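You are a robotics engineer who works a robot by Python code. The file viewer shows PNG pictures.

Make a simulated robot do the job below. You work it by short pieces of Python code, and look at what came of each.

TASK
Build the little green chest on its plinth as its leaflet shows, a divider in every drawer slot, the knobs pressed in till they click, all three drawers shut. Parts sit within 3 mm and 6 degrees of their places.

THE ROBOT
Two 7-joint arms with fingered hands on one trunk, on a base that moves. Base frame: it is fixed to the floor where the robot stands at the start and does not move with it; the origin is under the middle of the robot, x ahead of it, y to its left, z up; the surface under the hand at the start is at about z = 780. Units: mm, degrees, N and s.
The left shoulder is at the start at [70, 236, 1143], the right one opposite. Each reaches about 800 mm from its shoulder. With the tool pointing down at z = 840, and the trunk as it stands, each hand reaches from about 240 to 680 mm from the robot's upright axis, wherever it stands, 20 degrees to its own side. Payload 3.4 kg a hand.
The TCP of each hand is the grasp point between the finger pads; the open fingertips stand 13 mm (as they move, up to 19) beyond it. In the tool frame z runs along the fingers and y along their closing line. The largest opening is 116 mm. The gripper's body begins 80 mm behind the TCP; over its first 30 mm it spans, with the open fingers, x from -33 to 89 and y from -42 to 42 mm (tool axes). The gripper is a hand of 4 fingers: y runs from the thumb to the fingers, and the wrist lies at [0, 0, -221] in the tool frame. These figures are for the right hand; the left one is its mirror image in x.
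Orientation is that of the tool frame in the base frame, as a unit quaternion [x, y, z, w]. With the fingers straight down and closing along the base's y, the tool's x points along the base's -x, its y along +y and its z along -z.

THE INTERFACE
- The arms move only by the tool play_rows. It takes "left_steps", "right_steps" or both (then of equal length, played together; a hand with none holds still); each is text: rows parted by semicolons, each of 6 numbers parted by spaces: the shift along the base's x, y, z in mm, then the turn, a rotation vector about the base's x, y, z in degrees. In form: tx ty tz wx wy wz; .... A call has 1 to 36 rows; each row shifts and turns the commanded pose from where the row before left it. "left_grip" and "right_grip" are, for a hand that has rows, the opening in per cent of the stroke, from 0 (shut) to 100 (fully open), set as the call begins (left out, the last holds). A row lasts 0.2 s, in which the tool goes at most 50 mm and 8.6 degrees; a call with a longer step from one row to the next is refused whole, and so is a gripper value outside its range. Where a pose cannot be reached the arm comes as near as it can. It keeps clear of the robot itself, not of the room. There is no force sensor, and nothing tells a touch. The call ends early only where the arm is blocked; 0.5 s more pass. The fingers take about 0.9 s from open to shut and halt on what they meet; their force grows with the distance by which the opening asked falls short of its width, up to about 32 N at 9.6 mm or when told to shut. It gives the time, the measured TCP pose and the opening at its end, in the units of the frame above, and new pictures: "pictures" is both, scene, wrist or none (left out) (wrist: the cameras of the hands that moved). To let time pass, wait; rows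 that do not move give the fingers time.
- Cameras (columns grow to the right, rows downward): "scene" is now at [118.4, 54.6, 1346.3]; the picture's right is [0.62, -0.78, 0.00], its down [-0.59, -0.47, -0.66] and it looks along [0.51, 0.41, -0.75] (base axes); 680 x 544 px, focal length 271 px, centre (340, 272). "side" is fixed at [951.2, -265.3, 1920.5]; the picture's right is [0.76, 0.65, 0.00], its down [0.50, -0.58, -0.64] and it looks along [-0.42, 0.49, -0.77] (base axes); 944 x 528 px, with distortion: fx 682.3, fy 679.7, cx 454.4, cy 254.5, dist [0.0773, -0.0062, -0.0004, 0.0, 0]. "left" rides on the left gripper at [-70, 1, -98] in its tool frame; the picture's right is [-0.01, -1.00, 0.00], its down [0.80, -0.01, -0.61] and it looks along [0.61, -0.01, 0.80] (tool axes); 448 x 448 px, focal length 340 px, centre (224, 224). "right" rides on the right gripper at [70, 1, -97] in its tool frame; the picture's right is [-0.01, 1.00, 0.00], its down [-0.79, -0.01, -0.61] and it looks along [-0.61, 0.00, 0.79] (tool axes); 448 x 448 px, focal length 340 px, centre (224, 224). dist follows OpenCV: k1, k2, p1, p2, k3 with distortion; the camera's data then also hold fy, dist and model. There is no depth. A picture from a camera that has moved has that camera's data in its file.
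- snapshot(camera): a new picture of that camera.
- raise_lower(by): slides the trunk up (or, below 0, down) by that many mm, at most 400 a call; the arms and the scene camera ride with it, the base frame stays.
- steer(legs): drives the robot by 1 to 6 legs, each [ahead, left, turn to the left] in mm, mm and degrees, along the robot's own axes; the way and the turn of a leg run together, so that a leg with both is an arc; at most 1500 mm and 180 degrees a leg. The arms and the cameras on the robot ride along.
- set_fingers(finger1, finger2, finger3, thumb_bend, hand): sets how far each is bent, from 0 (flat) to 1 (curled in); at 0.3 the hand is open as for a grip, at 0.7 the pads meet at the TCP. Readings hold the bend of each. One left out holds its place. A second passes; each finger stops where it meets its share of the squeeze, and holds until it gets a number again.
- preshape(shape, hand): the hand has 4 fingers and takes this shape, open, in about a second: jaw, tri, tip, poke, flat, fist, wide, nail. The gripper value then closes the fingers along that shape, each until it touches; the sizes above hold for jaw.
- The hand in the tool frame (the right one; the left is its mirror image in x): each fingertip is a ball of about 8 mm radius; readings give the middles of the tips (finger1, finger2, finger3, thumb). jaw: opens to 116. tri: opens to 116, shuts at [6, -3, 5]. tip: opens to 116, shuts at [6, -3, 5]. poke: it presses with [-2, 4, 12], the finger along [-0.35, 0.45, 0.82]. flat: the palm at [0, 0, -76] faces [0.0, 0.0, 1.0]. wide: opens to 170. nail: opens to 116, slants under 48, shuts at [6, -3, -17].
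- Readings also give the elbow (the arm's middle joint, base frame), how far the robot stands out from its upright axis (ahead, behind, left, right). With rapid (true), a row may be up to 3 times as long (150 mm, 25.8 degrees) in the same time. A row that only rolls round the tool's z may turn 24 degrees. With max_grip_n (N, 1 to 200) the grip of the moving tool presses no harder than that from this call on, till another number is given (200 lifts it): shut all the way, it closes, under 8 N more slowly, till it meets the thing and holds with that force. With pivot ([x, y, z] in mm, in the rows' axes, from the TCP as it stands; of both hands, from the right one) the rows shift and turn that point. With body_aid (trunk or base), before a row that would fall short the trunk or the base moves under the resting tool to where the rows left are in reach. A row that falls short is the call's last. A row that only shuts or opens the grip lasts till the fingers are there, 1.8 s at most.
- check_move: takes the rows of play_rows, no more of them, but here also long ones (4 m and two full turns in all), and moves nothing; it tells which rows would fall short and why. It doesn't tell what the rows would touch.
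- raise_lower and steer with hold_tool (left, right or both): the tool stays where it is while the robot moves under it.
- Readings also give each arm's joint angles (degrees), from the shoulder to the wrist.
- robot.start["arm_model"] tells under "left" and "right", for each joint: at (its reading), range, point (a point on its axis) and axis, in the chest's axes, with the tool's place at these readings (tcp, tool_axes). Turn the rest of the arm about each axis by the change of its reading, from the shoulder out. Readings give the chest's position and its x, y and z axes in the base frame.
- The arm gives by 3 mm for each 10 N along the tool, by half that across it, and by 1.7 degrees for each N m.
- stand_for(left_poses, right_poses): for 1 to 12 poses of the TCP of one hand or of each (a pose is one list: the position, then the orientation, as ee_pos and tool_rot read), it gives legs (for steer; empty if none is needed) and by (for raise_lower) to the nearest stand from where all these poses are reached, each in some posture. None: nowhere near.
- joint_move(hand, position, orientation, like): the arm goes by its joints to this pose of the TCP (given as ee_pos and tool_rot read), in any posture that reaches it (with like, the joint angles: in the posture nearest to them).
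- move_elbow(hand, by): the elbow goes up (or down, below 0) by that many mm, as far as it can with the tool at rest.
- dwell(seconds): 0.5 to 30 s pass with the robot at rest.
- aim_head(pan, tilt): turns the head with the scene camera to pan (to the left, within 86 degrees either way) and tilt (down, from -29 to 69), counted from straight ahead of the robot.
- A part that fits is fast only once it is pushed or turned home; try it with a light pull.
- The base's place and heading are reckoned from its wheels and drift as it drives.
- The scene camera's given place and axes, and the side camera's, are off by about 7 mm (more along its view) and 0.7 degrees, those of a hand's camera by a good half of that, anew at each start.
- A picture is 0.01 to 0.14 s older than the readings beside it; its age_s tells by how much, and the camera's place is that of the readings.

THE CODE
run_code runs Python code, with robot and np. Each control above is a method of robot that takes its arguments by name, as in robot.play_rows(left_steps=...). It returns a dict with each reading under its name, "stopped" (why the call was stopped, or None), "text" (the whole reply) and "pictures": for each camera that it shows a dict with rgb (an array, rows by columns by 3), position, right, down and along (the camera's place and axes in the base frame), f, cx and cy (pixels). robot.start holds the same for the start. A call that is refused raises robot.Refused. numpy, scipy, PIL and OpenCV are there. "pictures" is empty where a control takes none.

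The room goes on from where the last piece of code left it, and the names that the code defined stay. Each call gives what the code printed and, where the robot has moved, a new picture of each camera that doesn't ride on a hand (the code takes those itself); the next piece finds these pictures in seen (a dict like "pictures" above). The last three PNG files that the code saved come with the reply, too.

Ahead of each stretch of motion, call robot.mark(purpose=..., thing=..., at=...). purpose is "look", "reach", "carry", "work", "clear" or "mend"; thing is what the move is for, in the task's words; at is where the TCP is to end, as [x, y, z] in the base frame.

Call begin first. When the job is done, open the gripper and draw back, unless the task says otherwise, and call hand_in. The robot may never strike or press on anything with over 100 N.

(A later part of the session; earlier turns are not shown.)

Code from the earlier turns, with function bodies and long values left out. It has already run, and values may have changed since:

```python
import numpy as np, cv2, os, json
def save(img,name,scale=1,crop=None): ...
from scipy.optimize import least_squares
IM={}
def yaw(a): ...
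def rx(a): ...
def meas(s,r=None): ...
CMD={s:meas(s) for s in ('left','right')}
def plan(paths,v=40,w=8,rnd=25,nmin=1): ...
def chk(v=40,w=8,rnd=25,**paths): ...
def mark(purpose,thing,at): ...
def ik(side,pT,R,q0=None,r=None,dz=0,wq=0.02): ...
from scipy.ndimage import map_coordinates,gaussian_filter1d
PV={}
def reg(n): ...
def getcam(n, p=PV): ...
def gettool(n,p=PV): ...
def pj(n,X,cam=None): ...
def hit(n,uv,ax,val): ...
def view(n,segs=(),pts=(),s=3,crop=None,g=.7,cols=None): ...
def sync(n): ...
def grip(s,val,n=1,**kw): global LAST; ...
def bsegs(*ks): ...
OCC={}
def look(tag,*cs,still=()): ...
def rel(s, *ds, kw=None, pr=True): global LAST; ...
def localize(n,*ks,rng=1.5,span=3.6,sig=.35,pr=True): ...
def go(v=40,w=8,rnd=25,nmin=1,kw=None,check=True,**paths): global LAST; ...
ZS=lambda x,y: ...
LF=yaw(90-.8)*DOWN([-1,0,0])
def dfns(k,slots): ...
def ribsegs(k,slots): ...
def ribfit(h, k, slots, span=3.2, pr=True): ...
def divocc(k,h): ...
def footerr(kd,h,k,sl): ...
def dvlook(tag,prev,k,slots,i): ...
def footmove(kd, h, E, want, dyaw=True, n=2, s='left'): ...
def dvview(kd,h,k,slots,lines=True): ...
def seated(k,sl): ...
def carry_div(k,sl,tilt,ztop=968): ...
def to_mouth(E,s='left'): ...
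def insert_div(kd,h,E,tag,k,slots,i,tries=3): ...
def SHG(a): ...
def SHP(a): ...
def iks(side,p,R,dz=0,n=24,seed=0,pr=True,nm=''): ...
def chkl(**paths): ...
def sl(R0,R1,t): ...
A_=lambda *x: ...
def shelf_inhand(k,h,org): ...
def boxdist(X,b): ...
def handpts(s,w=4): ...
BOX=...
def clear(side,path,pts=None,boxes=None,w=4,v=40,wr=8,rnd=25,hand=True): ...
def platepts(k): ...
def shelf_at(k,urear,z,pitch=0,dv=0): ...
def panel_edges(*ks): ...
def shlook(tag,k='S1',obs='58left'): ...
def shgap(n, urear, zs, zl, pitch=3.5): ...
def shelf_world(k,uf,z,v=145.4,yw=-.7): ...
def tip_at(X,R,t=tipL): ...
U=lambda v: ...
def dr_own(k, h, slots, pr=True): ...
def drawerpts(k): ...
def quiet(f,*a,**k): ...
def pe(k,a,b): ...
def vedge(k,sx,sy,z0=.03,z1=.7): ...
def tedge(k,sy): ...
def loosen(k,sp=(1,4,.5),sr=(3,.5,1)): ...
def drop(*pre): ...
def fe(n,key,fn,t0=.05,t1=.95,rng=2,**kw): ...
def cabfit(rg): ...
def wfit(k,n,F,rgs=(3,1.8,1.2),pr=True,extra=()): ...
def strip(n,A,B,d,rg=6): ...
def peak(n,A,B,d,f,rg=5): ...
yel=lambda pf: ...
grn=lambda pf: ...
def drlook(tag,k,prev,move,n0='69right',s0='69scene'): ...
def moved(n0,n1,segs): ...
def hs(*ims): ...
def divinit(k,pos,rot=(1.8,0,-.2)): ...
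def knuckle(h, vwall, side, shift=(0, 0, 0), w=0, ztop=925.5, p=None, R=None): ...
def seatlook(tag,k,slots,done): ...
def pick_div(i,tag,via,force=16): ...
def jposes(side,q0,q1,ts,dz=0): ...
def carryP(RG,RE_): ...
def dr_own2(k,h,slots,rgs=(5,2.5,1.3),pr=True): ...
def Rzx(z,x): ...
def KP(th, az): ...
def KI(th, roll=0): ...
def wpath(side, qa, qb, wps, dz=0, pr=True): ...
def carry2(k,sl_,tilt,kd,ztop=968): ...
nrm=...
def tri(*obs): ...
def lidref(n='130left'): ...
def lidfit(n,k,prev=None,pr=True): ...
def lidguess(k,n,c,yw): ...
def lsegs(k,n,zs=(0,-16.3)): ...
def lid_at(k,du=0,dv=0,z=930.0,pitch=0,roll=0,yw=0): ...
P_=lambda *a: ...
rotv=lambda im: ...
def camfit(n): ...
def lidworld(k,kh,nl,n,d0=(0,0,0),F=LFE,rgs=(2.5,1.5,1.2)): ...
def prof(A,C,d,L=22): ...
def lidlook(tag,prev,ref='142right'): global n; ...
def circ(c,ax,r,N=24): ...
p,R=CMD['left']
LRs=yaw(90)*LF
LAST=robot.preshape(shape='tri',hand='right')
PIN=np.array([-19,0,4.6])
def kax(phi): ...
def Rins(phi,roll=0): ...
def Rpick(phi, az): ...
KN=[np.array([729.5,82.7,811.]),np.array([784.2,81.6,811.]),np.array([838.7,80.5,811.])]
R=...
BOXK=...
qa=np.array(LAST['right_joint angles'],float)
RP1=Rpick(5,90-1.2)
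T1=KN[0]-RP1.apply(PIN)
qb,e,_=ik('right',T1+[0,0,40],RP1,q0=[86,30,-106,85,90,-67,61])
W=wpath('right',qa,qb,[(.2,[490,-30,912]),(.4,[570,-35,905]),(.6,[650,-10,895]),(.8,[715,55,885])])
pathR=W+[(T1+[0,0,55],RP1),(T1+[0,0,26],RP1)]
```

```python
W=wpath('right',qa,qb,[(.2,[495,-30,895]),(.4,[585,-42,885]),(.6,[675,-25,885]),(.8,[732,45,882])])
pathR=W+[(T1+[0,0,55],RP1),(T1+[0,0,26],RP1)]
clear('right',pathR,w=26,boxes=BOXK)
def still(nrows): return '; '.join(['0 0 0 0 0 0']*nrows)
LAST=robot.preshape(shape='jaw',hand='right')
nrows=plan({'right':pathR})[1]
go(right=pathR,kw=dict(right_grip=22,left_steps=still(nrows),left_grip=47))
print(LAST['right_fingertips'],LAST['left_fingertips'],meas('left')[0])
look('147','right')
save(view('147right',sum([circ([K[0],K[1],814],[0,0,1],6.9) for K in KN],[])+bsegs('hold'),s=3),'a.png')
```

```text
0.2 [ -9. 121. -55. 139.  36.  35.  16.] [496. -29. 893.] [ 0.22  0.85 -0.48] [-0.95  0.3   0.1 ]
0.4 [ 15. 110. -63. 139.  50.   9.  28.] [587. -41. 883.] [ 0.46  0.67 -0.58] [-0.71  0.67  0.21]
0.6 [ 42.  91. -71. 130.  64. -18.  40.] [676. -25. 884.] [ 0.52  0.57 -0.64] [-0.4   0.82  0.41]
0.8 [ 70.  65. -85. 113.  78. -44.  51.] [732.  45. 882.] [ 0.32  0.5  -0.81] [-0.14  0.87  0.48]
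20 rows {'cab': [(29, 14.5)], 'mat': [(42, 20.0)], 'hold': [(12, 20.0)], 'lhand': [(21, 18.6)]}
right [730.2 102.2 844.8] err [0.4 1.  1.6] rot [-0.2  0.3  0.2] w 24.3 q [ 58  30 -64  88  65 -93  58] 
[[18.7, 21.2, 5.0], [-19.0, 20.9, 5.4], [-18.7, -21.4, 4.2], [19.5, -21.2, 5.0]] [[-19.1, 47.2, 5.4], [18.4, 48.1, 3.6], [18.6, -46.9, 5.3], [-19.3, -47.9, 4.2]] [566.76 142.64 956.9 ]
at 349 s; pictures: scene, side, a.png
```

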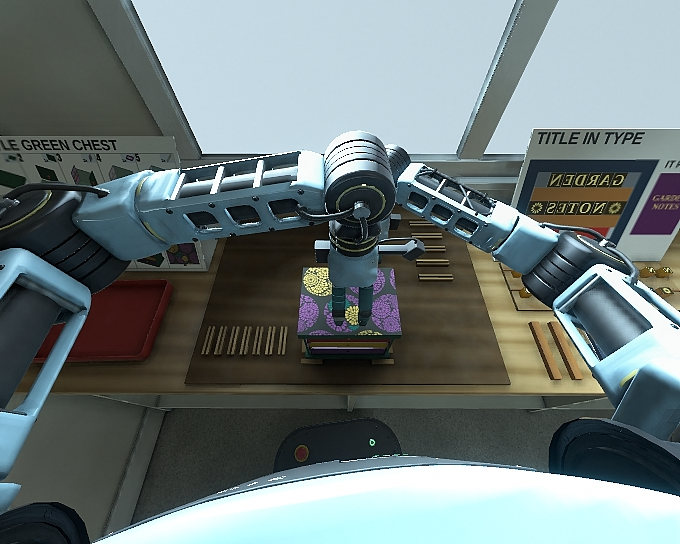

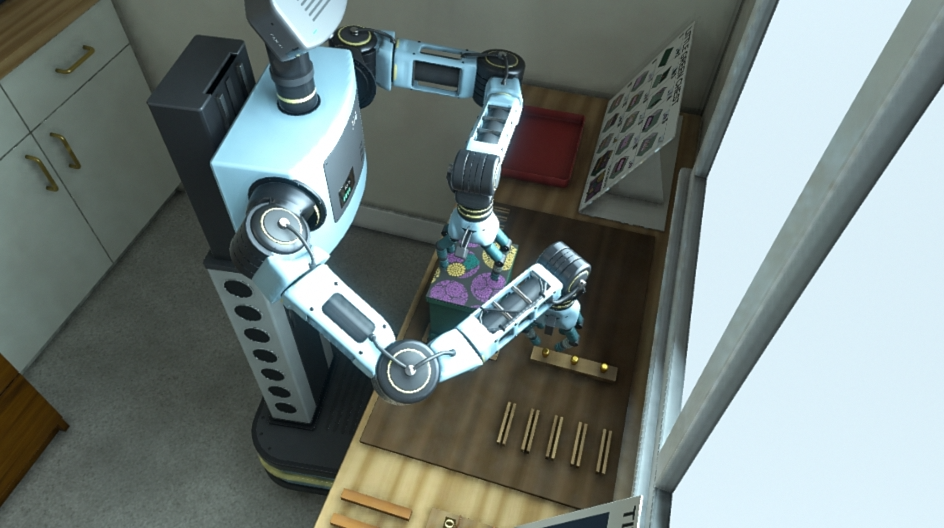

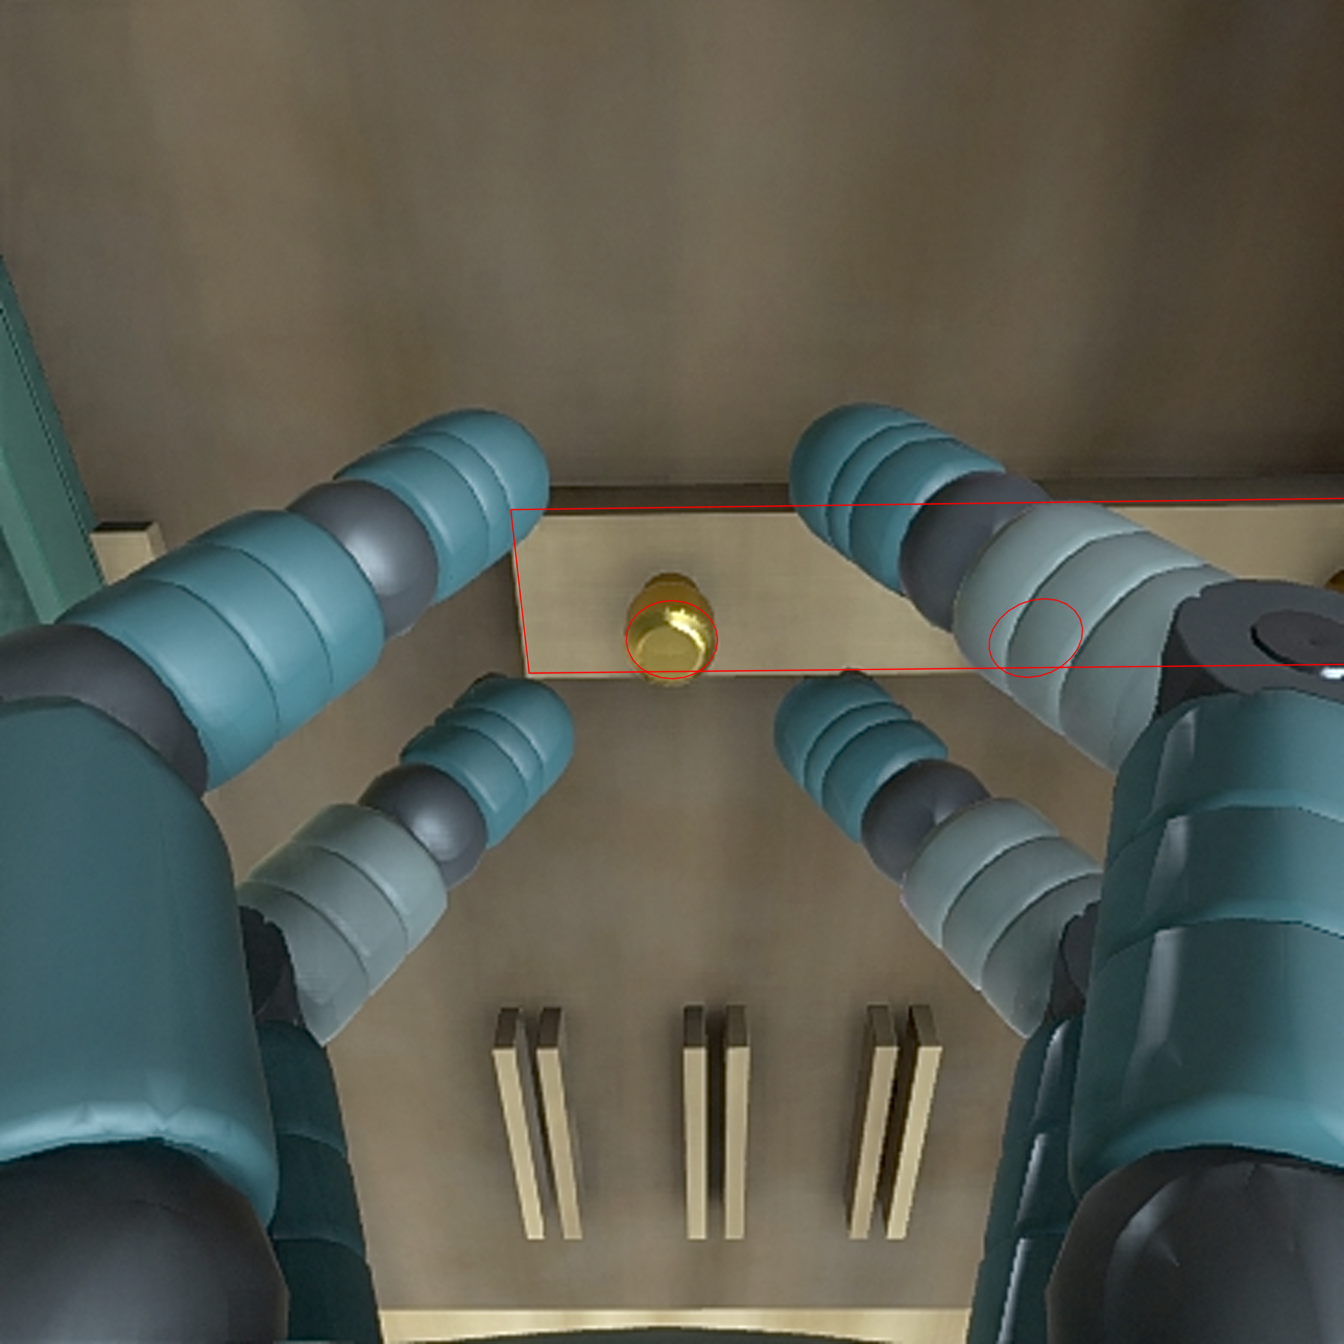

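```python
KPROF=[(0,4.8),(3.6,4.8),(6.2,6.9),(14.6,6.9),(16.6,5.0)]
def kcircs(c,ax,prof=None,N=24):  # c = shoulder centre, ax = pin direction
    return sum([circ(np.asarray(c)-s*np.asarray(ax),ax,r,N) for s,r in (prof or KPROF)],[])
def yel(n):
    im=IM[n]['rgb'].astype(float);return (im[...,0]+im[...,1]-2*im[...,2])/(im.sum(2)+30)
h='147right';OCC[h]=[];localize(h,'hold:flr',span=2.4)
c=np.array([729.5,82.7,799.3])
Y=yel(h);Yi=np.clip(Y*400,0,255).astype(np.uint8)[180:240,195:255]
save(hs(view(h,kcircs(c,[0,0,-1]),s=10,crop=(195,180,255,240),g=.7),view(h,s=10,crop=(195,180,255,240),g=.7),np.repeat(cv2.resize(Yi,None,fx=10,fy=10,interpolation=cv2.INTER_CUBIC)[...,None],3,2)),'a.png')
save(hs(view('66left',kcircs(c,[0,0,-1]),s=14,crop=(182,355,232,410),g=.7),view('66left',s=14,crop=(182,355,232,410),g=.7)),'b.png')
```

```text
147right ['hold:f', 'hold:l', 'hold:r'] rms 0.37 shift [ 0.54  0.83 -0.28] [730.64 101.47 844.46]
at 349 s; pictures: a.png, b.png
```

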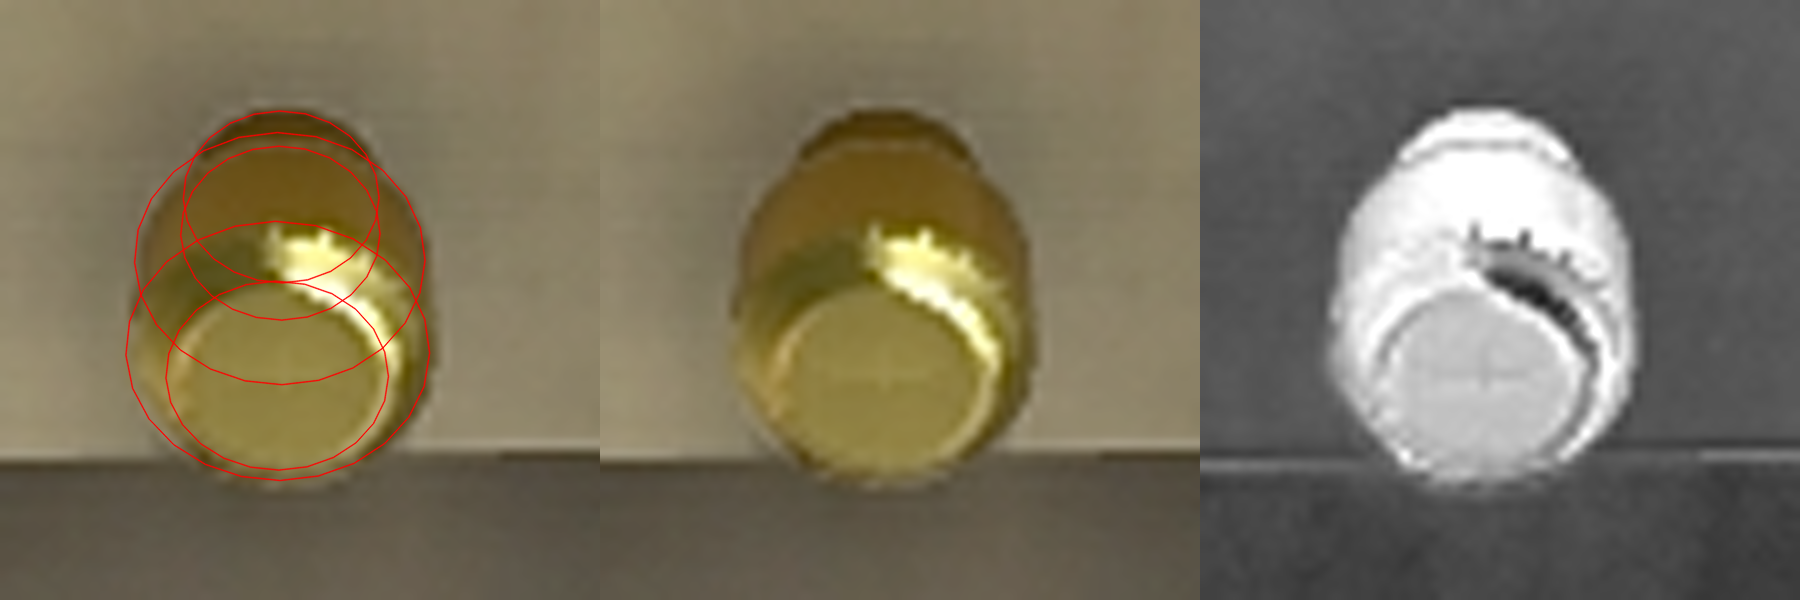

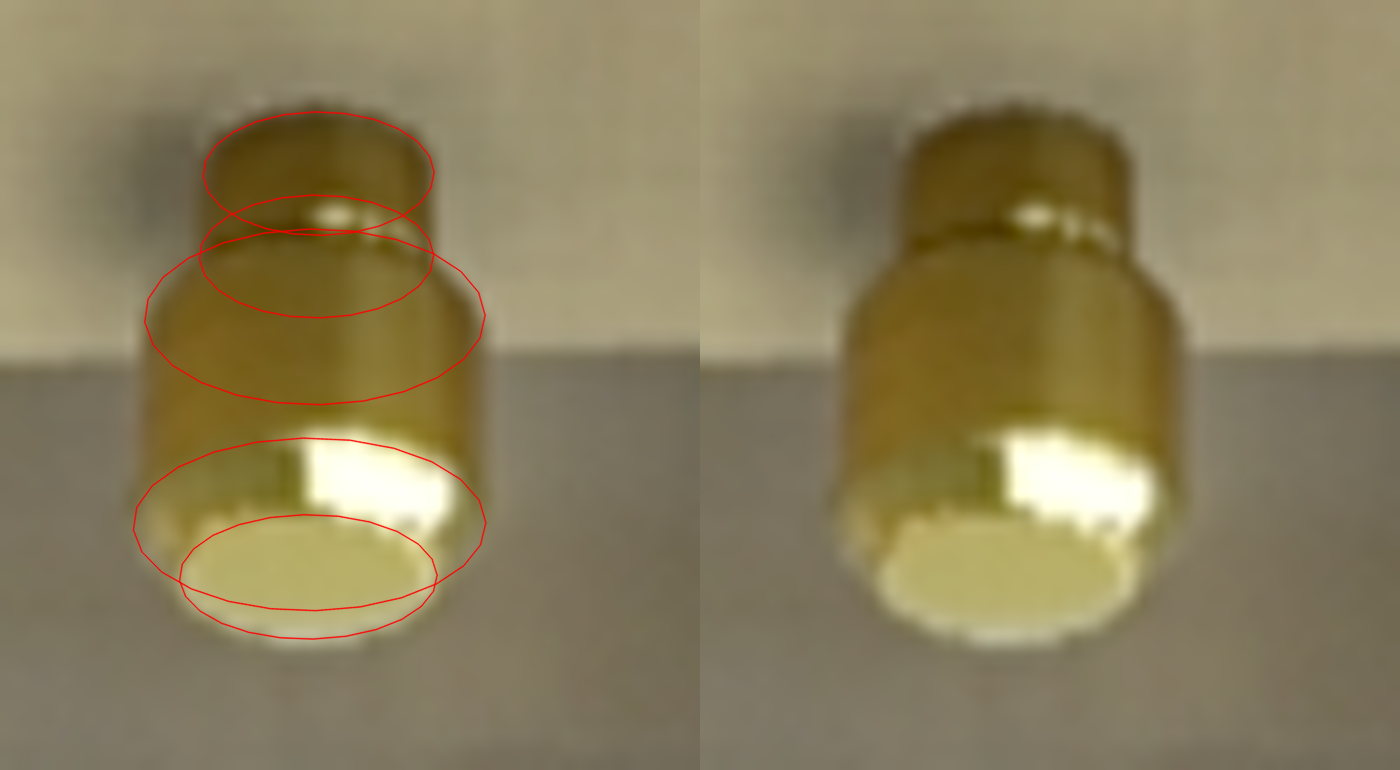

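```python
KPROF=[(0,4.8),(3.9,4.8),(7.0,6.9),(14.7,6.9),(16.9,5.1)]
def kout(n,c,ax,prof=None):
    # projected discs along the profile: centres and outline points
    prof=np.array(prof or KPROF);ss=np.linspace(prof[0,0],prof[-1,0],60);rr=np.interp(ss,prof[:,0],prof[:,1]);ax=np.asarray(ax,float)/np.linalg.norm(ax)
    e1=np.cross(ax,[0.3,0.5,0.81]);e1/=np.linalg.norm(e1);e2=np.cross(ax,e1);return ss,rr,ax,e1,e2
def ksd(n,uv,c,ax,prof=None):
    # signed distance (mm) of pixel rays from the knob's solid
    ss,rr,ax,e1,e2=kout(n,c,ax,prof);o,R=getcam(n);D=np.array([R@nrm(n,q) for q in uv]);D/=np.linalg.norm(D,axis=1)[:,None]
    C=np.asarray(c)-ss[:,None]*ax;t=((C-o)@ax)[None]/(D@ax)[:,None];X=o+t[...,None]*D[:,None]-C[None];r=np.linalg.norm(X,axis=2)
    g=X/np.maximum(r,1e-6)[...,None];Dp=(D-(D@ax)[:,None]*ax)/np.abs(D@ax)[:,None];sc=1/np.sqrt(1+np.einsum('nkj,nj->nk',g,Dp)**2)
    return ((r-rr)*sc).min(1)
def kedge(n,c,ax,Y=None,thr=None,prof=None,tol=1.0):
    Y=yel(n) if Y is None else Y;q=pj(n,np.asarray(c)-8*np.asarray(ax));x0,y0=(q-32).astype(int);Z_=cv2.resize(Y[y0:y0+64,x0:x0+64].astype(np.float32),None,fx=6,fy=6,interpolation=cv2.INTER_CUBIC)
    if thr is None: thr=(np.percentile(Z_,97)*.8+np.median(Z_))/2
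    cs=cv2.findContours((Z_>thr).astype(np.uint8),cv2.RETR_EXTERNAL,cv2.CHAIN_APPROX_NONE)[0];P=(max(cs,key=len)[::4,0]+.5)/6-.5+[x0,y0]
    return P[np.abs(ksd(n,P,c,ax,prof))<tol]
def kfit_hold(n,c0,pr=True):
    c=np.array(c0,float)
    for tol in (2.5,.8):
        P=kedge(n,c,[0,0,-1],tol=tol);s=least_squares(lambda x:ksd(n,P,[x[0],x[1],c[2]],[0,0,-1]),c[:2],loss='soft_l1',f_scale=.15);c[:2]=s.x
    p,R=gettool(n)
    if pr: print(n,'knob',c.round(2),'n',len(P),'res',np.mean(s.fun).round(2),np.std(s.fun).round(2),'head centre in tool',(R.T@(c+[0,0,11.2]-p)).round(2))
    return c
c=kfit_hold(h,[729.6,82.5,799.2])
sync(h);d=c+[0,0,11.2]-CMD['right'][1].apply(PIN)-CMD['right'][0];print(d)
rel('right',(d[0]*.7,d[1]*.7,-9),(d[0]*.3,d[1]*.3,-11),(0,0,(d[2]+20)*.7),(0,0,(d[2]+20)*.3))
look('148','right');h='148right';OCC[h]=[];localize(h,'hold:flr',span=2.4);c=kfit_hold(h,c)
save(hs(view(h,s=2),view(h,kcircs(c,[0,0,-1]),s=8,crop=(170,180,280,290),g=.7)),'a.png')
```

```text
147right knob [729.73  82.72 799.2 ] n 156 res -0.11 0.18 head centre in tool [-21.65  -0.32  32.31]
[ -0.5   -0.23 -27.83]
right [730.6 100.6 815.3] err [ 0.4 -0.6 -1.3] rot [-0.2 -0.1  0.1] w 24.3 q [ 56  29 -65  86  63 -90  57] 
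148right ['hold:f', 'hold:l', 'hold:r'] rms 0.59 shift [0.83 0.6  0.36] [730.71 101.09 815.93]
148right knob [729.7   82.85 799.2 ] n 189 res -0.2 0.2 head centre in tool [-18.65  -0.64   3.97]
at 350 s; pictures: scene, side, a.png
```

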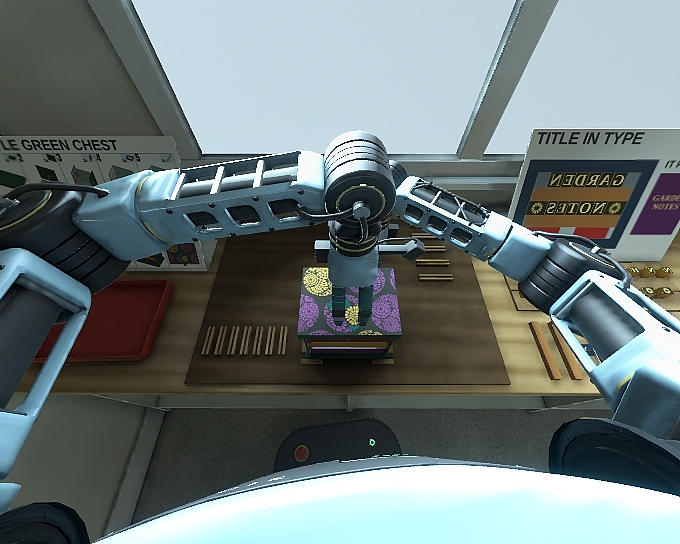

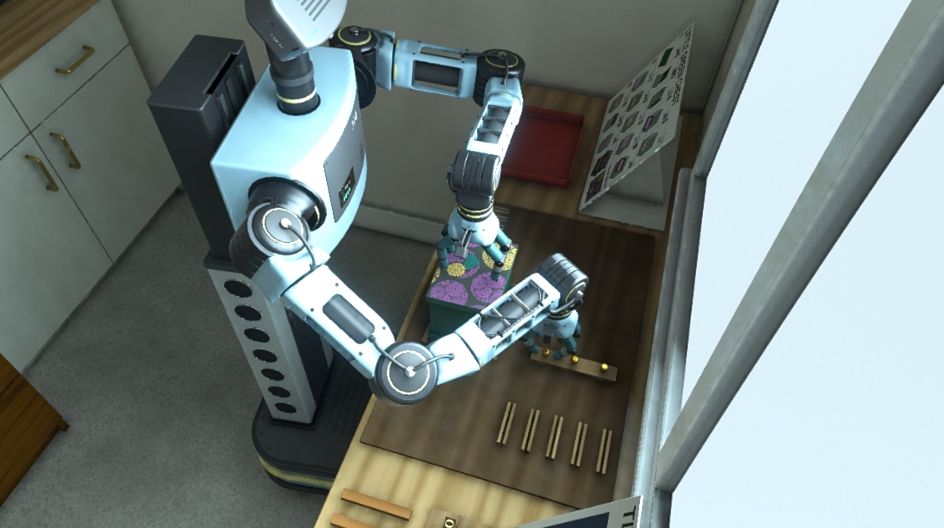

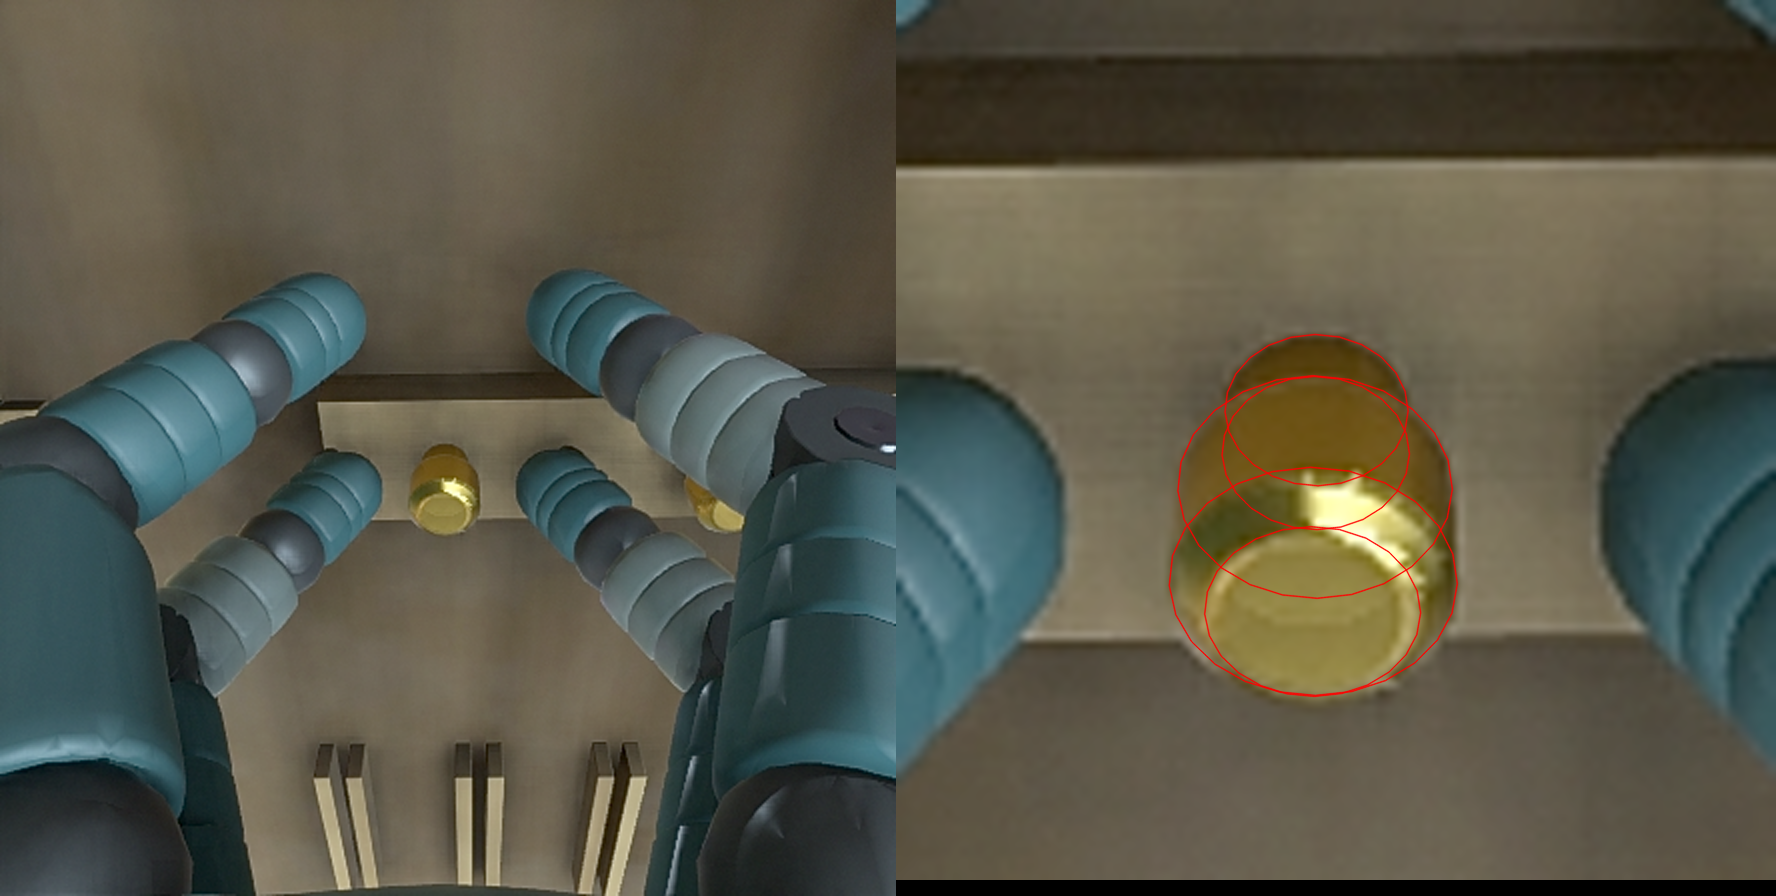

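```python
grip('right',0,max_grip_n=14);print(LAST['right_bend'])
look('149','right')
mark('carry','knob',[500,145.5,838])
rel('right',(0,0,5),(0,0,9),(0,0,8))
look('150','right');print(LAST['right_fingertips'])
save(hs(view('149right',s=8,crop=(170,170,280,290),g=.7),view('150right',s=8,crop=(170,170,280,290),g=.7)),'a.png');save(view('150right',s=2),'b.png')
```

```text
right [730.5 100.7 815.2] err [ 0.3 -0.6 -1.4] rot [-0.2 -0.1  0.1] w 2.3 q [ 56  29 -65  86  63 -90  57] 
[[18.7, 5.7, 3.6], [-19.0, 11.8, 5.2], [-19.0, -11.6, 5.1], [18.7, -5.4, 2.6]]
[0.71, 0.67, 0.67, 0.72]
right [730.2 100.7 838.3] err [ 0.1 -0.6 -0.3] rot [-0.  -0.1  0.1] w 2.2 q [ 57  29 -64  88  64 -93  58] 
[[18.7, 5.7, 3.6], [-19.0, 11.8, 5.2], [-19.0, -11.6, 5.1], [18.7, -5.4, 2.6]]
at 352 s; pictures: scene, side, a.png, b.png
```

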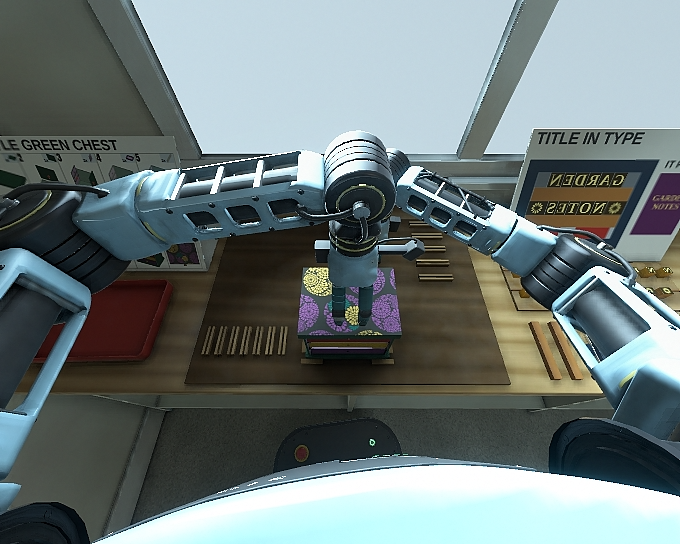

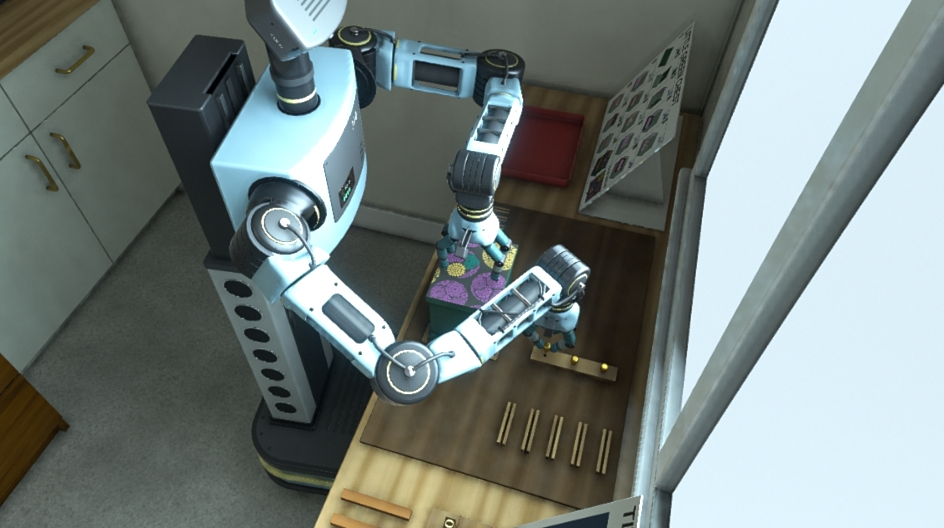

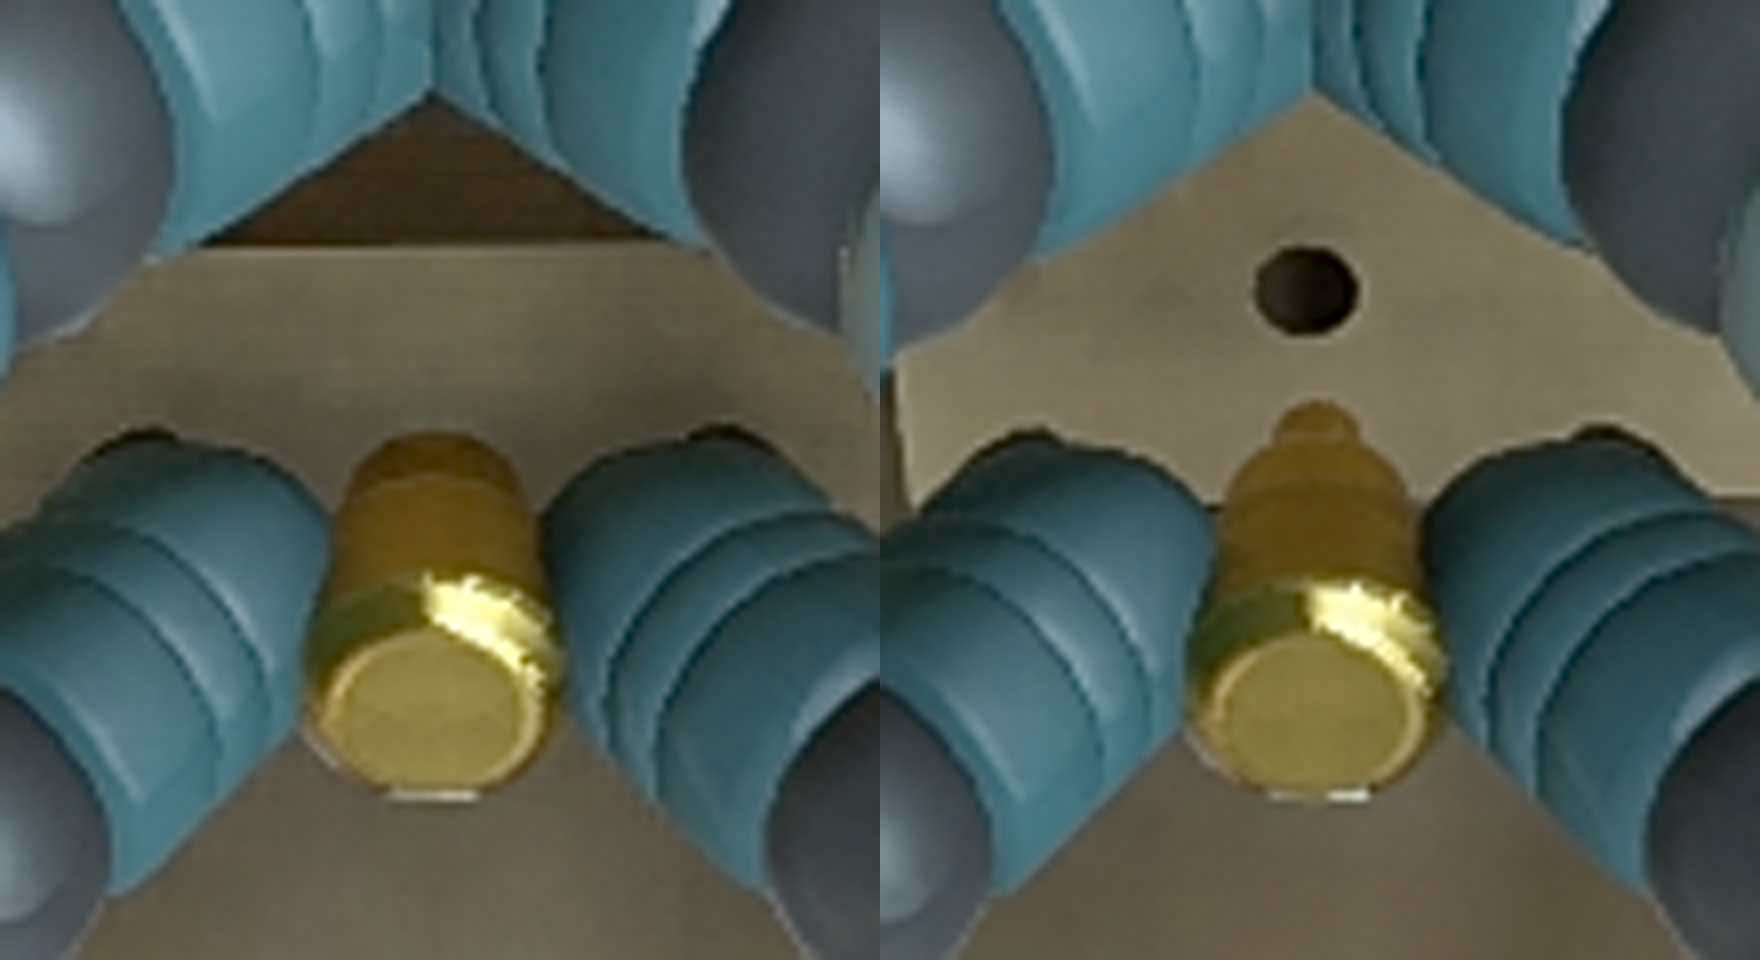

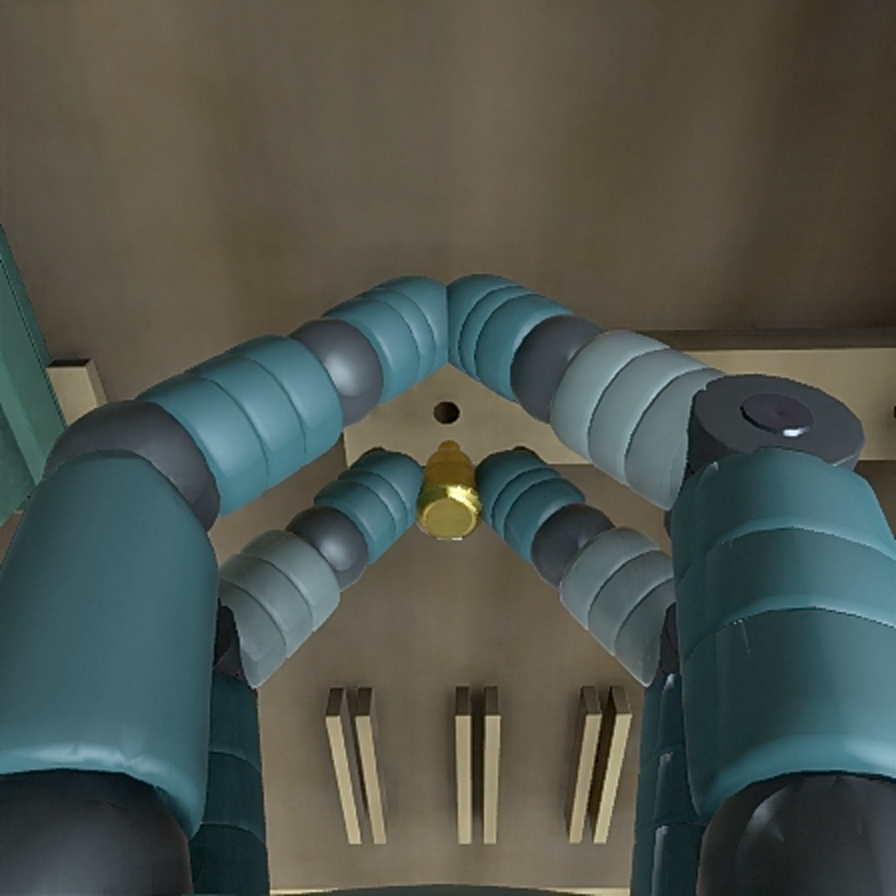

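```python
def krows(n,x0=224,y0=214,y1=274,pr=True):
    Y=yel(n);im=IM[n]['rgb'].astype(float);ys=np.arange(y0,y1,.1);f=lambda A:np.mean([cv2.remap(A.astype(np.float32),np.full((len(ys),1),x0+d,np.float32),ys[:,None].astype(np.float32),cv2.INTER_CUBIC)[:,0] for d in(-1,0,1)],0)
    g=gaussian_filter1d(f(Y),5,order=1);l=gaussian_filter1d(f(np.log(im.sum(2)+20)),5,order=1)
    pk=lambda g,t:[(round(float(ys[i]),1),round(float(g[i]*100),1)) for i in range(1,len(g)-1) if abs(g[i])>t and abs(g[i])>=abs(g[i-1]) and abs(g[i])>abs(g[i+1])]
    print(n,'Y',pk(g,.004));print('   L',pk(l,.004))
krows('148right',222);krows('149right',223.6);krows('150right',224.2)
def kcols(n,row):
    Y=yel(n);xs=np.arange(200,250,.1);v=np.mean([cv2.remap(Y.astype(np.float32),xs[:,None].astype(np.float32),np.full((len(xs),1),row+d,np.float32),cv2.INTER_CUBIC)[:,0] for d in(-.7,0,.7)],0);g=gaussian_filter1d(v,5,order=1)
    return xs[g.argmax()].round(1),xs[g.argmin()].round(1)
for nn,rows in (('148right',(228,252,255,258)),('150right',(222,223,229,254,257,260))): print(nn,[(r_,kcols(nn,r_)) for r_ in rows])
p,R=gettool('148right');c0=R.T@(c-p);a0=R.T@[0,0,-1.];print(c0,a0)
```

```text
148right Y [(221.6, 2.5), (226.4, -1.2), (227.8, 0.9), (237.0, 0.6), (238.6, -1.8), (240.4, -1.3), (241.9, 0.5), (245.3, 1.7), (246.7, -1.2), (265.7, -0.5), (268.2, -0.7)]
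   L [(217.7, -0.4), (221.5, -5.3), (223.3, 0.7), (226.4, 2.7), (227.8, -0.9), (229.4, 0.5), (236.9, -0.5), (238.7, 4.4), (240.3, 4.5), (242.0, -0.7), (245.3, -5.1), (246.8, 1.7), (248.3, -1.0), (257.5, -1.0), (266.9, -2.9), (269.0, 0.7)]
149right Y [(223.5, 2.3), (228.4, -1.1), (229.9, 0.9), (239.1, 0.4), (240.9, -1.0), (242.3, -1.5), (243.9, 0.6), (246.8, 0.9), (248.7, -0.6), (268.4, -1.7)]
   L [(215.5, -0.5), (217.9, -0.4), (223.5, -4.6), (226.0, -0.7), (228.5, 3.4), (230.0, -0.4), (242.2, 4.8), (244.0, -0.9), (247.1, -3.1), (248.8, 1.0), (257.4, -0.5), (267.1, -1.1), (268.3, 2.6), (269.6, -5.7), (271.1, 1.0)]
150right Y [(219.9, 2.2), (223.3, -0.9), (224.9, 0.8), (242.4, -1.8), (248.0, 0.8), (249.7, -0.7), (268.6, -1.2)]
   L [(218.1, 0.6), (219.7, -4.6), (223.4, 1.3), (224.8, -1.0), (230.0, -0.8), (242.4, 5.9), (244.7, -0.4), (248.0, -3.3), (249.8, 0.8), (257.5, -0.4), (267.2, -0.7), (269.9, -1.3)]
148right [(228, (np.float64(211.1), np.float64(232.6))), (252, (np.float64(211.4), np.float64(239.5))), (255, (np.float64(235.3), np.float64(239.4))), (258, (np.float64(206.2), np.float64(232.6)))]
150right [(222, (np.float64(219.9), np.float64(228.6))), (223, (np.float64(219.3), np.float64(229.2))), (229, (np.float64(214.2), np.float64(234.3))), (254, (np.float64(208.2), np.float64(240.5))), (257, (np.float64(207.7), np.float64(240.3))), (260, (np.float64(207.7), np.float64(240.0)))]
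[-19.6   -0.58  15.13] [-0.08  0.01  1.  ]
at 352 s; pictures: none, as the robot has not moved
```

```python
def kreg(n0,n1,c0,c1,rad=14.5):
    A=IM[n0]['rgb'].astype(np.float32);Bm=IM[n1]['rgb'].astype(np.float32);A=np.log(np.minimum(A,235)+25);Bm=np.log(np.minimum(Bm,235)+25)
    A=cv2.GaussianBlur(A,(0,0),.6);Bm=cv2.GaussianBlur(Bm,(0,0),.6)
    g=np.stack(np.meshgrid(np.arange(-rad,rad+.1,.5),np.arange(-rad,rad+.1,.5)),-1).reshape(-1,2);g=g[(g[:,0]/rad)**2+(g[:,1]/(rad*.8))**2<1]
    from scipy.ndimage import map_coordinates as mc
    S=lambda I,P:np.stack([mc(I[200:300,180:280,k],[P[:,1]-200,P[:,0]-180],order=3) for k in range(3)],1)
    a_=S(A,g+c0)
    def f(x):
        b_=S(Bm,g*(1+x[2])+c1+x[:2]);b_=(b_-b_.mean(0))/b_.std(0);return (b_-(a_-a_.mean(0))/a_.std(0)).ravel()
    s=least_squares(f,[0,0,0],x_scale=[1,1,.05],loss='soft_l1',f_scale=.3);print(n1,'shift',(np.array(c1)-c0+s.x[:2]).round(2),'scale %',round(s.x[2]*100,2),np.abs(s.fun).mean().round(2));return s.x
kreg('148right','149right',np.array([222.,255]),np.array([223.6,257]));kreg('148right','150right',np.array([222.,255]),np.array([224.,257.7]));kreg('149right','150right',np.array([223.6,257]),np.array([224.,257.7]))
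```

```text
149right shift [2.21 2.11] scale % -2.66 0.11
150right shift [2.6  2.42] scale % -1.87 0.15
150right shift [0.38 0.25] scale % 0.51 0.11
at 352 s; pictures: none, as the robot has not moved
```

```python
def hprof(n,row,x0):
    xs=np.arange(-20,20,.1);im=np.log(IM[n]['rgb'].astype(np.float32).sum(2)+20).astype(np.float32)
    v=np.mean([cv2.remap(im,(xs+x0)[:,None].astype(np.float32),np.full((len(xs),1),row+d,np.float32),cv2.INTER_CUBIC)[:,0] for d in(-2,-1,0,1,2)],0);l=gaussian_filter1d(v,5,order=1);v=gaussian_filter1d(v,4)
    print(n,'edges',[(round(float(xs[i]),1),round(float(l[i]*100),1)) for i in range(1,len(l)-1) if abs(l[i])>.005 and abs(l[i])>=abs(l[i-1]) and abs(l[i])>abs(l[i+1])],'ridges',[round(float(xs[i]),1) for i in range(1,len(v)-1) if v[i]>v[i-1] and v[i]>=v[i+1] and abs(xs[i])>9])
hprof('148right',256,221.7);hprof('149right',258,223.8);hprof('150right',258.5,224.2)
save(hs(view('148right',s=14,crop=(200,214,244,274)),view('149right',s=14,crop=(202,216,246,276)),view('150right',s=14,crop=(202,216,246,276))),'a.png')
```

```text
148right edges [(-14.0, 1.4), (-11.6, -1.2), (9.3, -0.7), (10.9, 2.8), (13.6, -4.7), (17.6, 3.6), (19.3, -0.5)] ridges [-16.7, -12.9, 11.9, 18.7]
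149right edges [(-17.4, -1.3), (-13.4, 3.1), (-11.4, -1.9), (-9.8, 0.6), (9.3, -0.5), (10.9, 2.8), (13.5, -7.1), (16.3, 1.4), (18.9, 1.9)] ridges [-12.2, 12.0]
150right edges [(-19.2, -0.7), (-17.2, -1.4), (-13.3, 2.7), (-11.6, -2.0), (-10.2, 0.6), (11.2, 2.9), (13.5, -5.7), (16.2, 1.6), (18.6, 2.0)] ridges [-12.3, 12.0]
at 352 s; pictures: a.png
```

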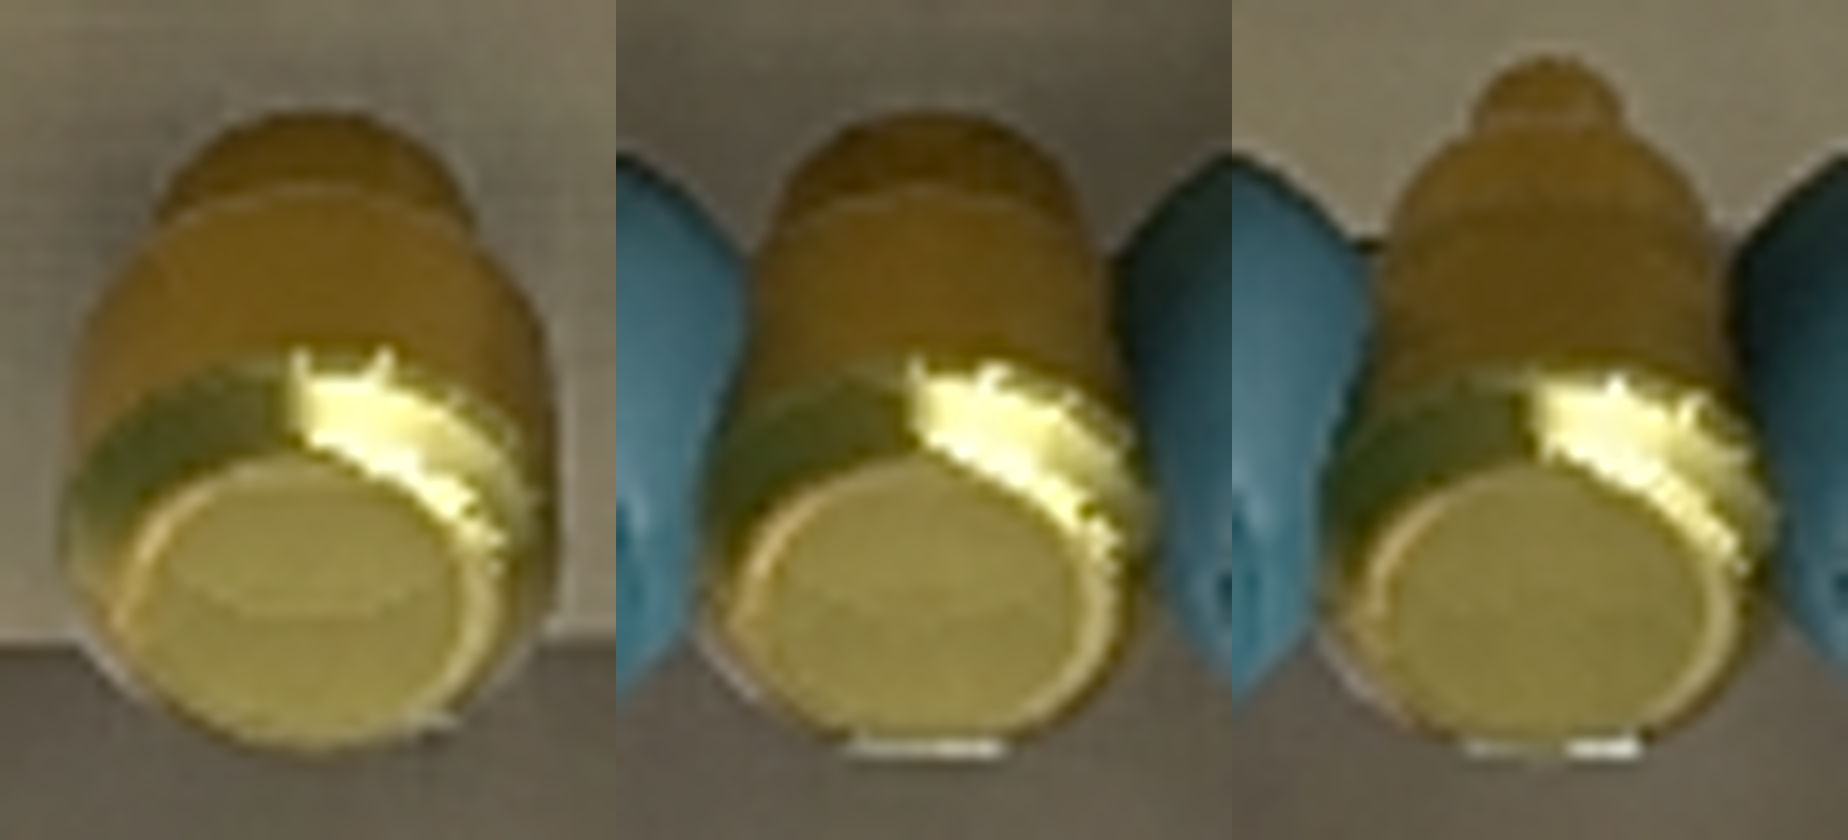

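```python
LAST=robot.dwell(seconds=2.5);print(LAST['right_fingertips'])
look('151','right');krows('151right',224.2);kreg('150right','151right',np.array([224.,257.7]),np.array([224.,257.7]))
```

```text
[[18.7, 5.7, 3.6], [-19.0, 11.8, 5.2], [-19.0, -11.6, 5.1], [18.7, -5.4, 2.6]]
151right Y [(220.0, 2.3), (223.3, -0.8), (224.8, 0.8), (228.2, -0.5), (242.4, -1.7), (248.0, 0.9), (249.7, -0.6), (268.6, -1.1)]
   L [(218.0, 0.6), (219.7, -4.6), (223.4, 1.2), (224.8, -0.9), (230.1, -0.8), (242.4, 5.9), (248.0, -3.1), (249.8, 0.7), (267.1, -0.6), (269.8, -1.3)]
151right shift [0.02 0.03] scale % -0.09 0.04
at 355 s; pictures: scene, side
```

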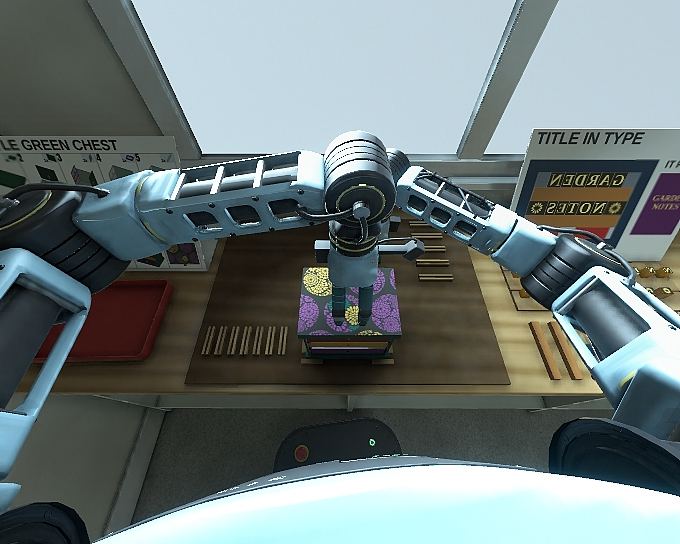

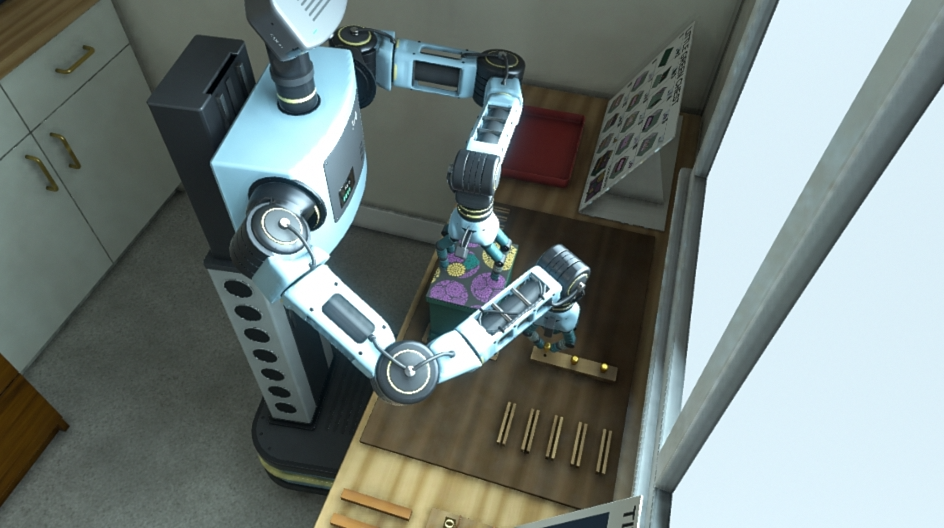

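```python
for nn in ('146right',):
    for i in range(6): PV[f'i_{nn}_{i}']=PV[f'i_142right_{i}']
def blob(n,q0,r=6,dark=True):
    im=np.log(IM[n]['rgb'].astype(np.float32).sum(2)+20);x0,y0=int(q0[0])-r,int(q0[1])-r;w=cv2.resize(im[y0:y0+2*r+1,x0:x0+2*r+1],None,fx=8,fy=8,interpolation=cv2.INTER_CUBIC);bg=np.median(w);d=np.abs(w-bg);m=(d>d.max()*.4).astype(np.uint8)
    k,lab,st,cen=cv2.connectedComponentsWithStats(m);j=1+st[1:,4].argmax();s=st[j];return np.array([x0+(s[0]+s[2]/2)/8-.5,y0+(s[1]+s[3]/2)/8-.5]),s[2:4]/8
HO={}
for nm,q,u in (('pur',(105,207.5),510.5),('yel',(152,207.5),511),('red',(199.5,204),508.6)):
    q,sz=blob('146right',q);X=hit('146right',q,'v',145.5);print(nm,q.round(2),sz,X.round(2),hit('146right',q,'u',u).round(2));HO[nm]=X
print([hit('134scene',q,'z',z).round(1) for q,z in (([285+503/8-.5,240+786/8-.5],896.7),([285+503/8-.5,240+831/8-.5],857.7),([285+501/8-.5,240+884/8-.5],818.8))])
save(rotv(view('146right',s=8,crop=(70,150,230,280),g=.55)),'a.png')
```

```text
pur [104.94 207.56] [6.88 4.12] [510.38 145.5  819.46] [510.5  145.68 819.39]
yel [151.75 207.31] [7.25 3.38] [510.64 145.5  857.46] [511.   146.05 857.31]
red [199.5  204.12] [6.25 3.5 ] [508.07 145.5  896.36] [508.6  146.33 896.28]
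[array([508.6, 145.7, 896.7]), array([511.5, 144.9, 857.7]), array([511. , 144.6, 818.8])]
at 355 s; pictures: a.png
```

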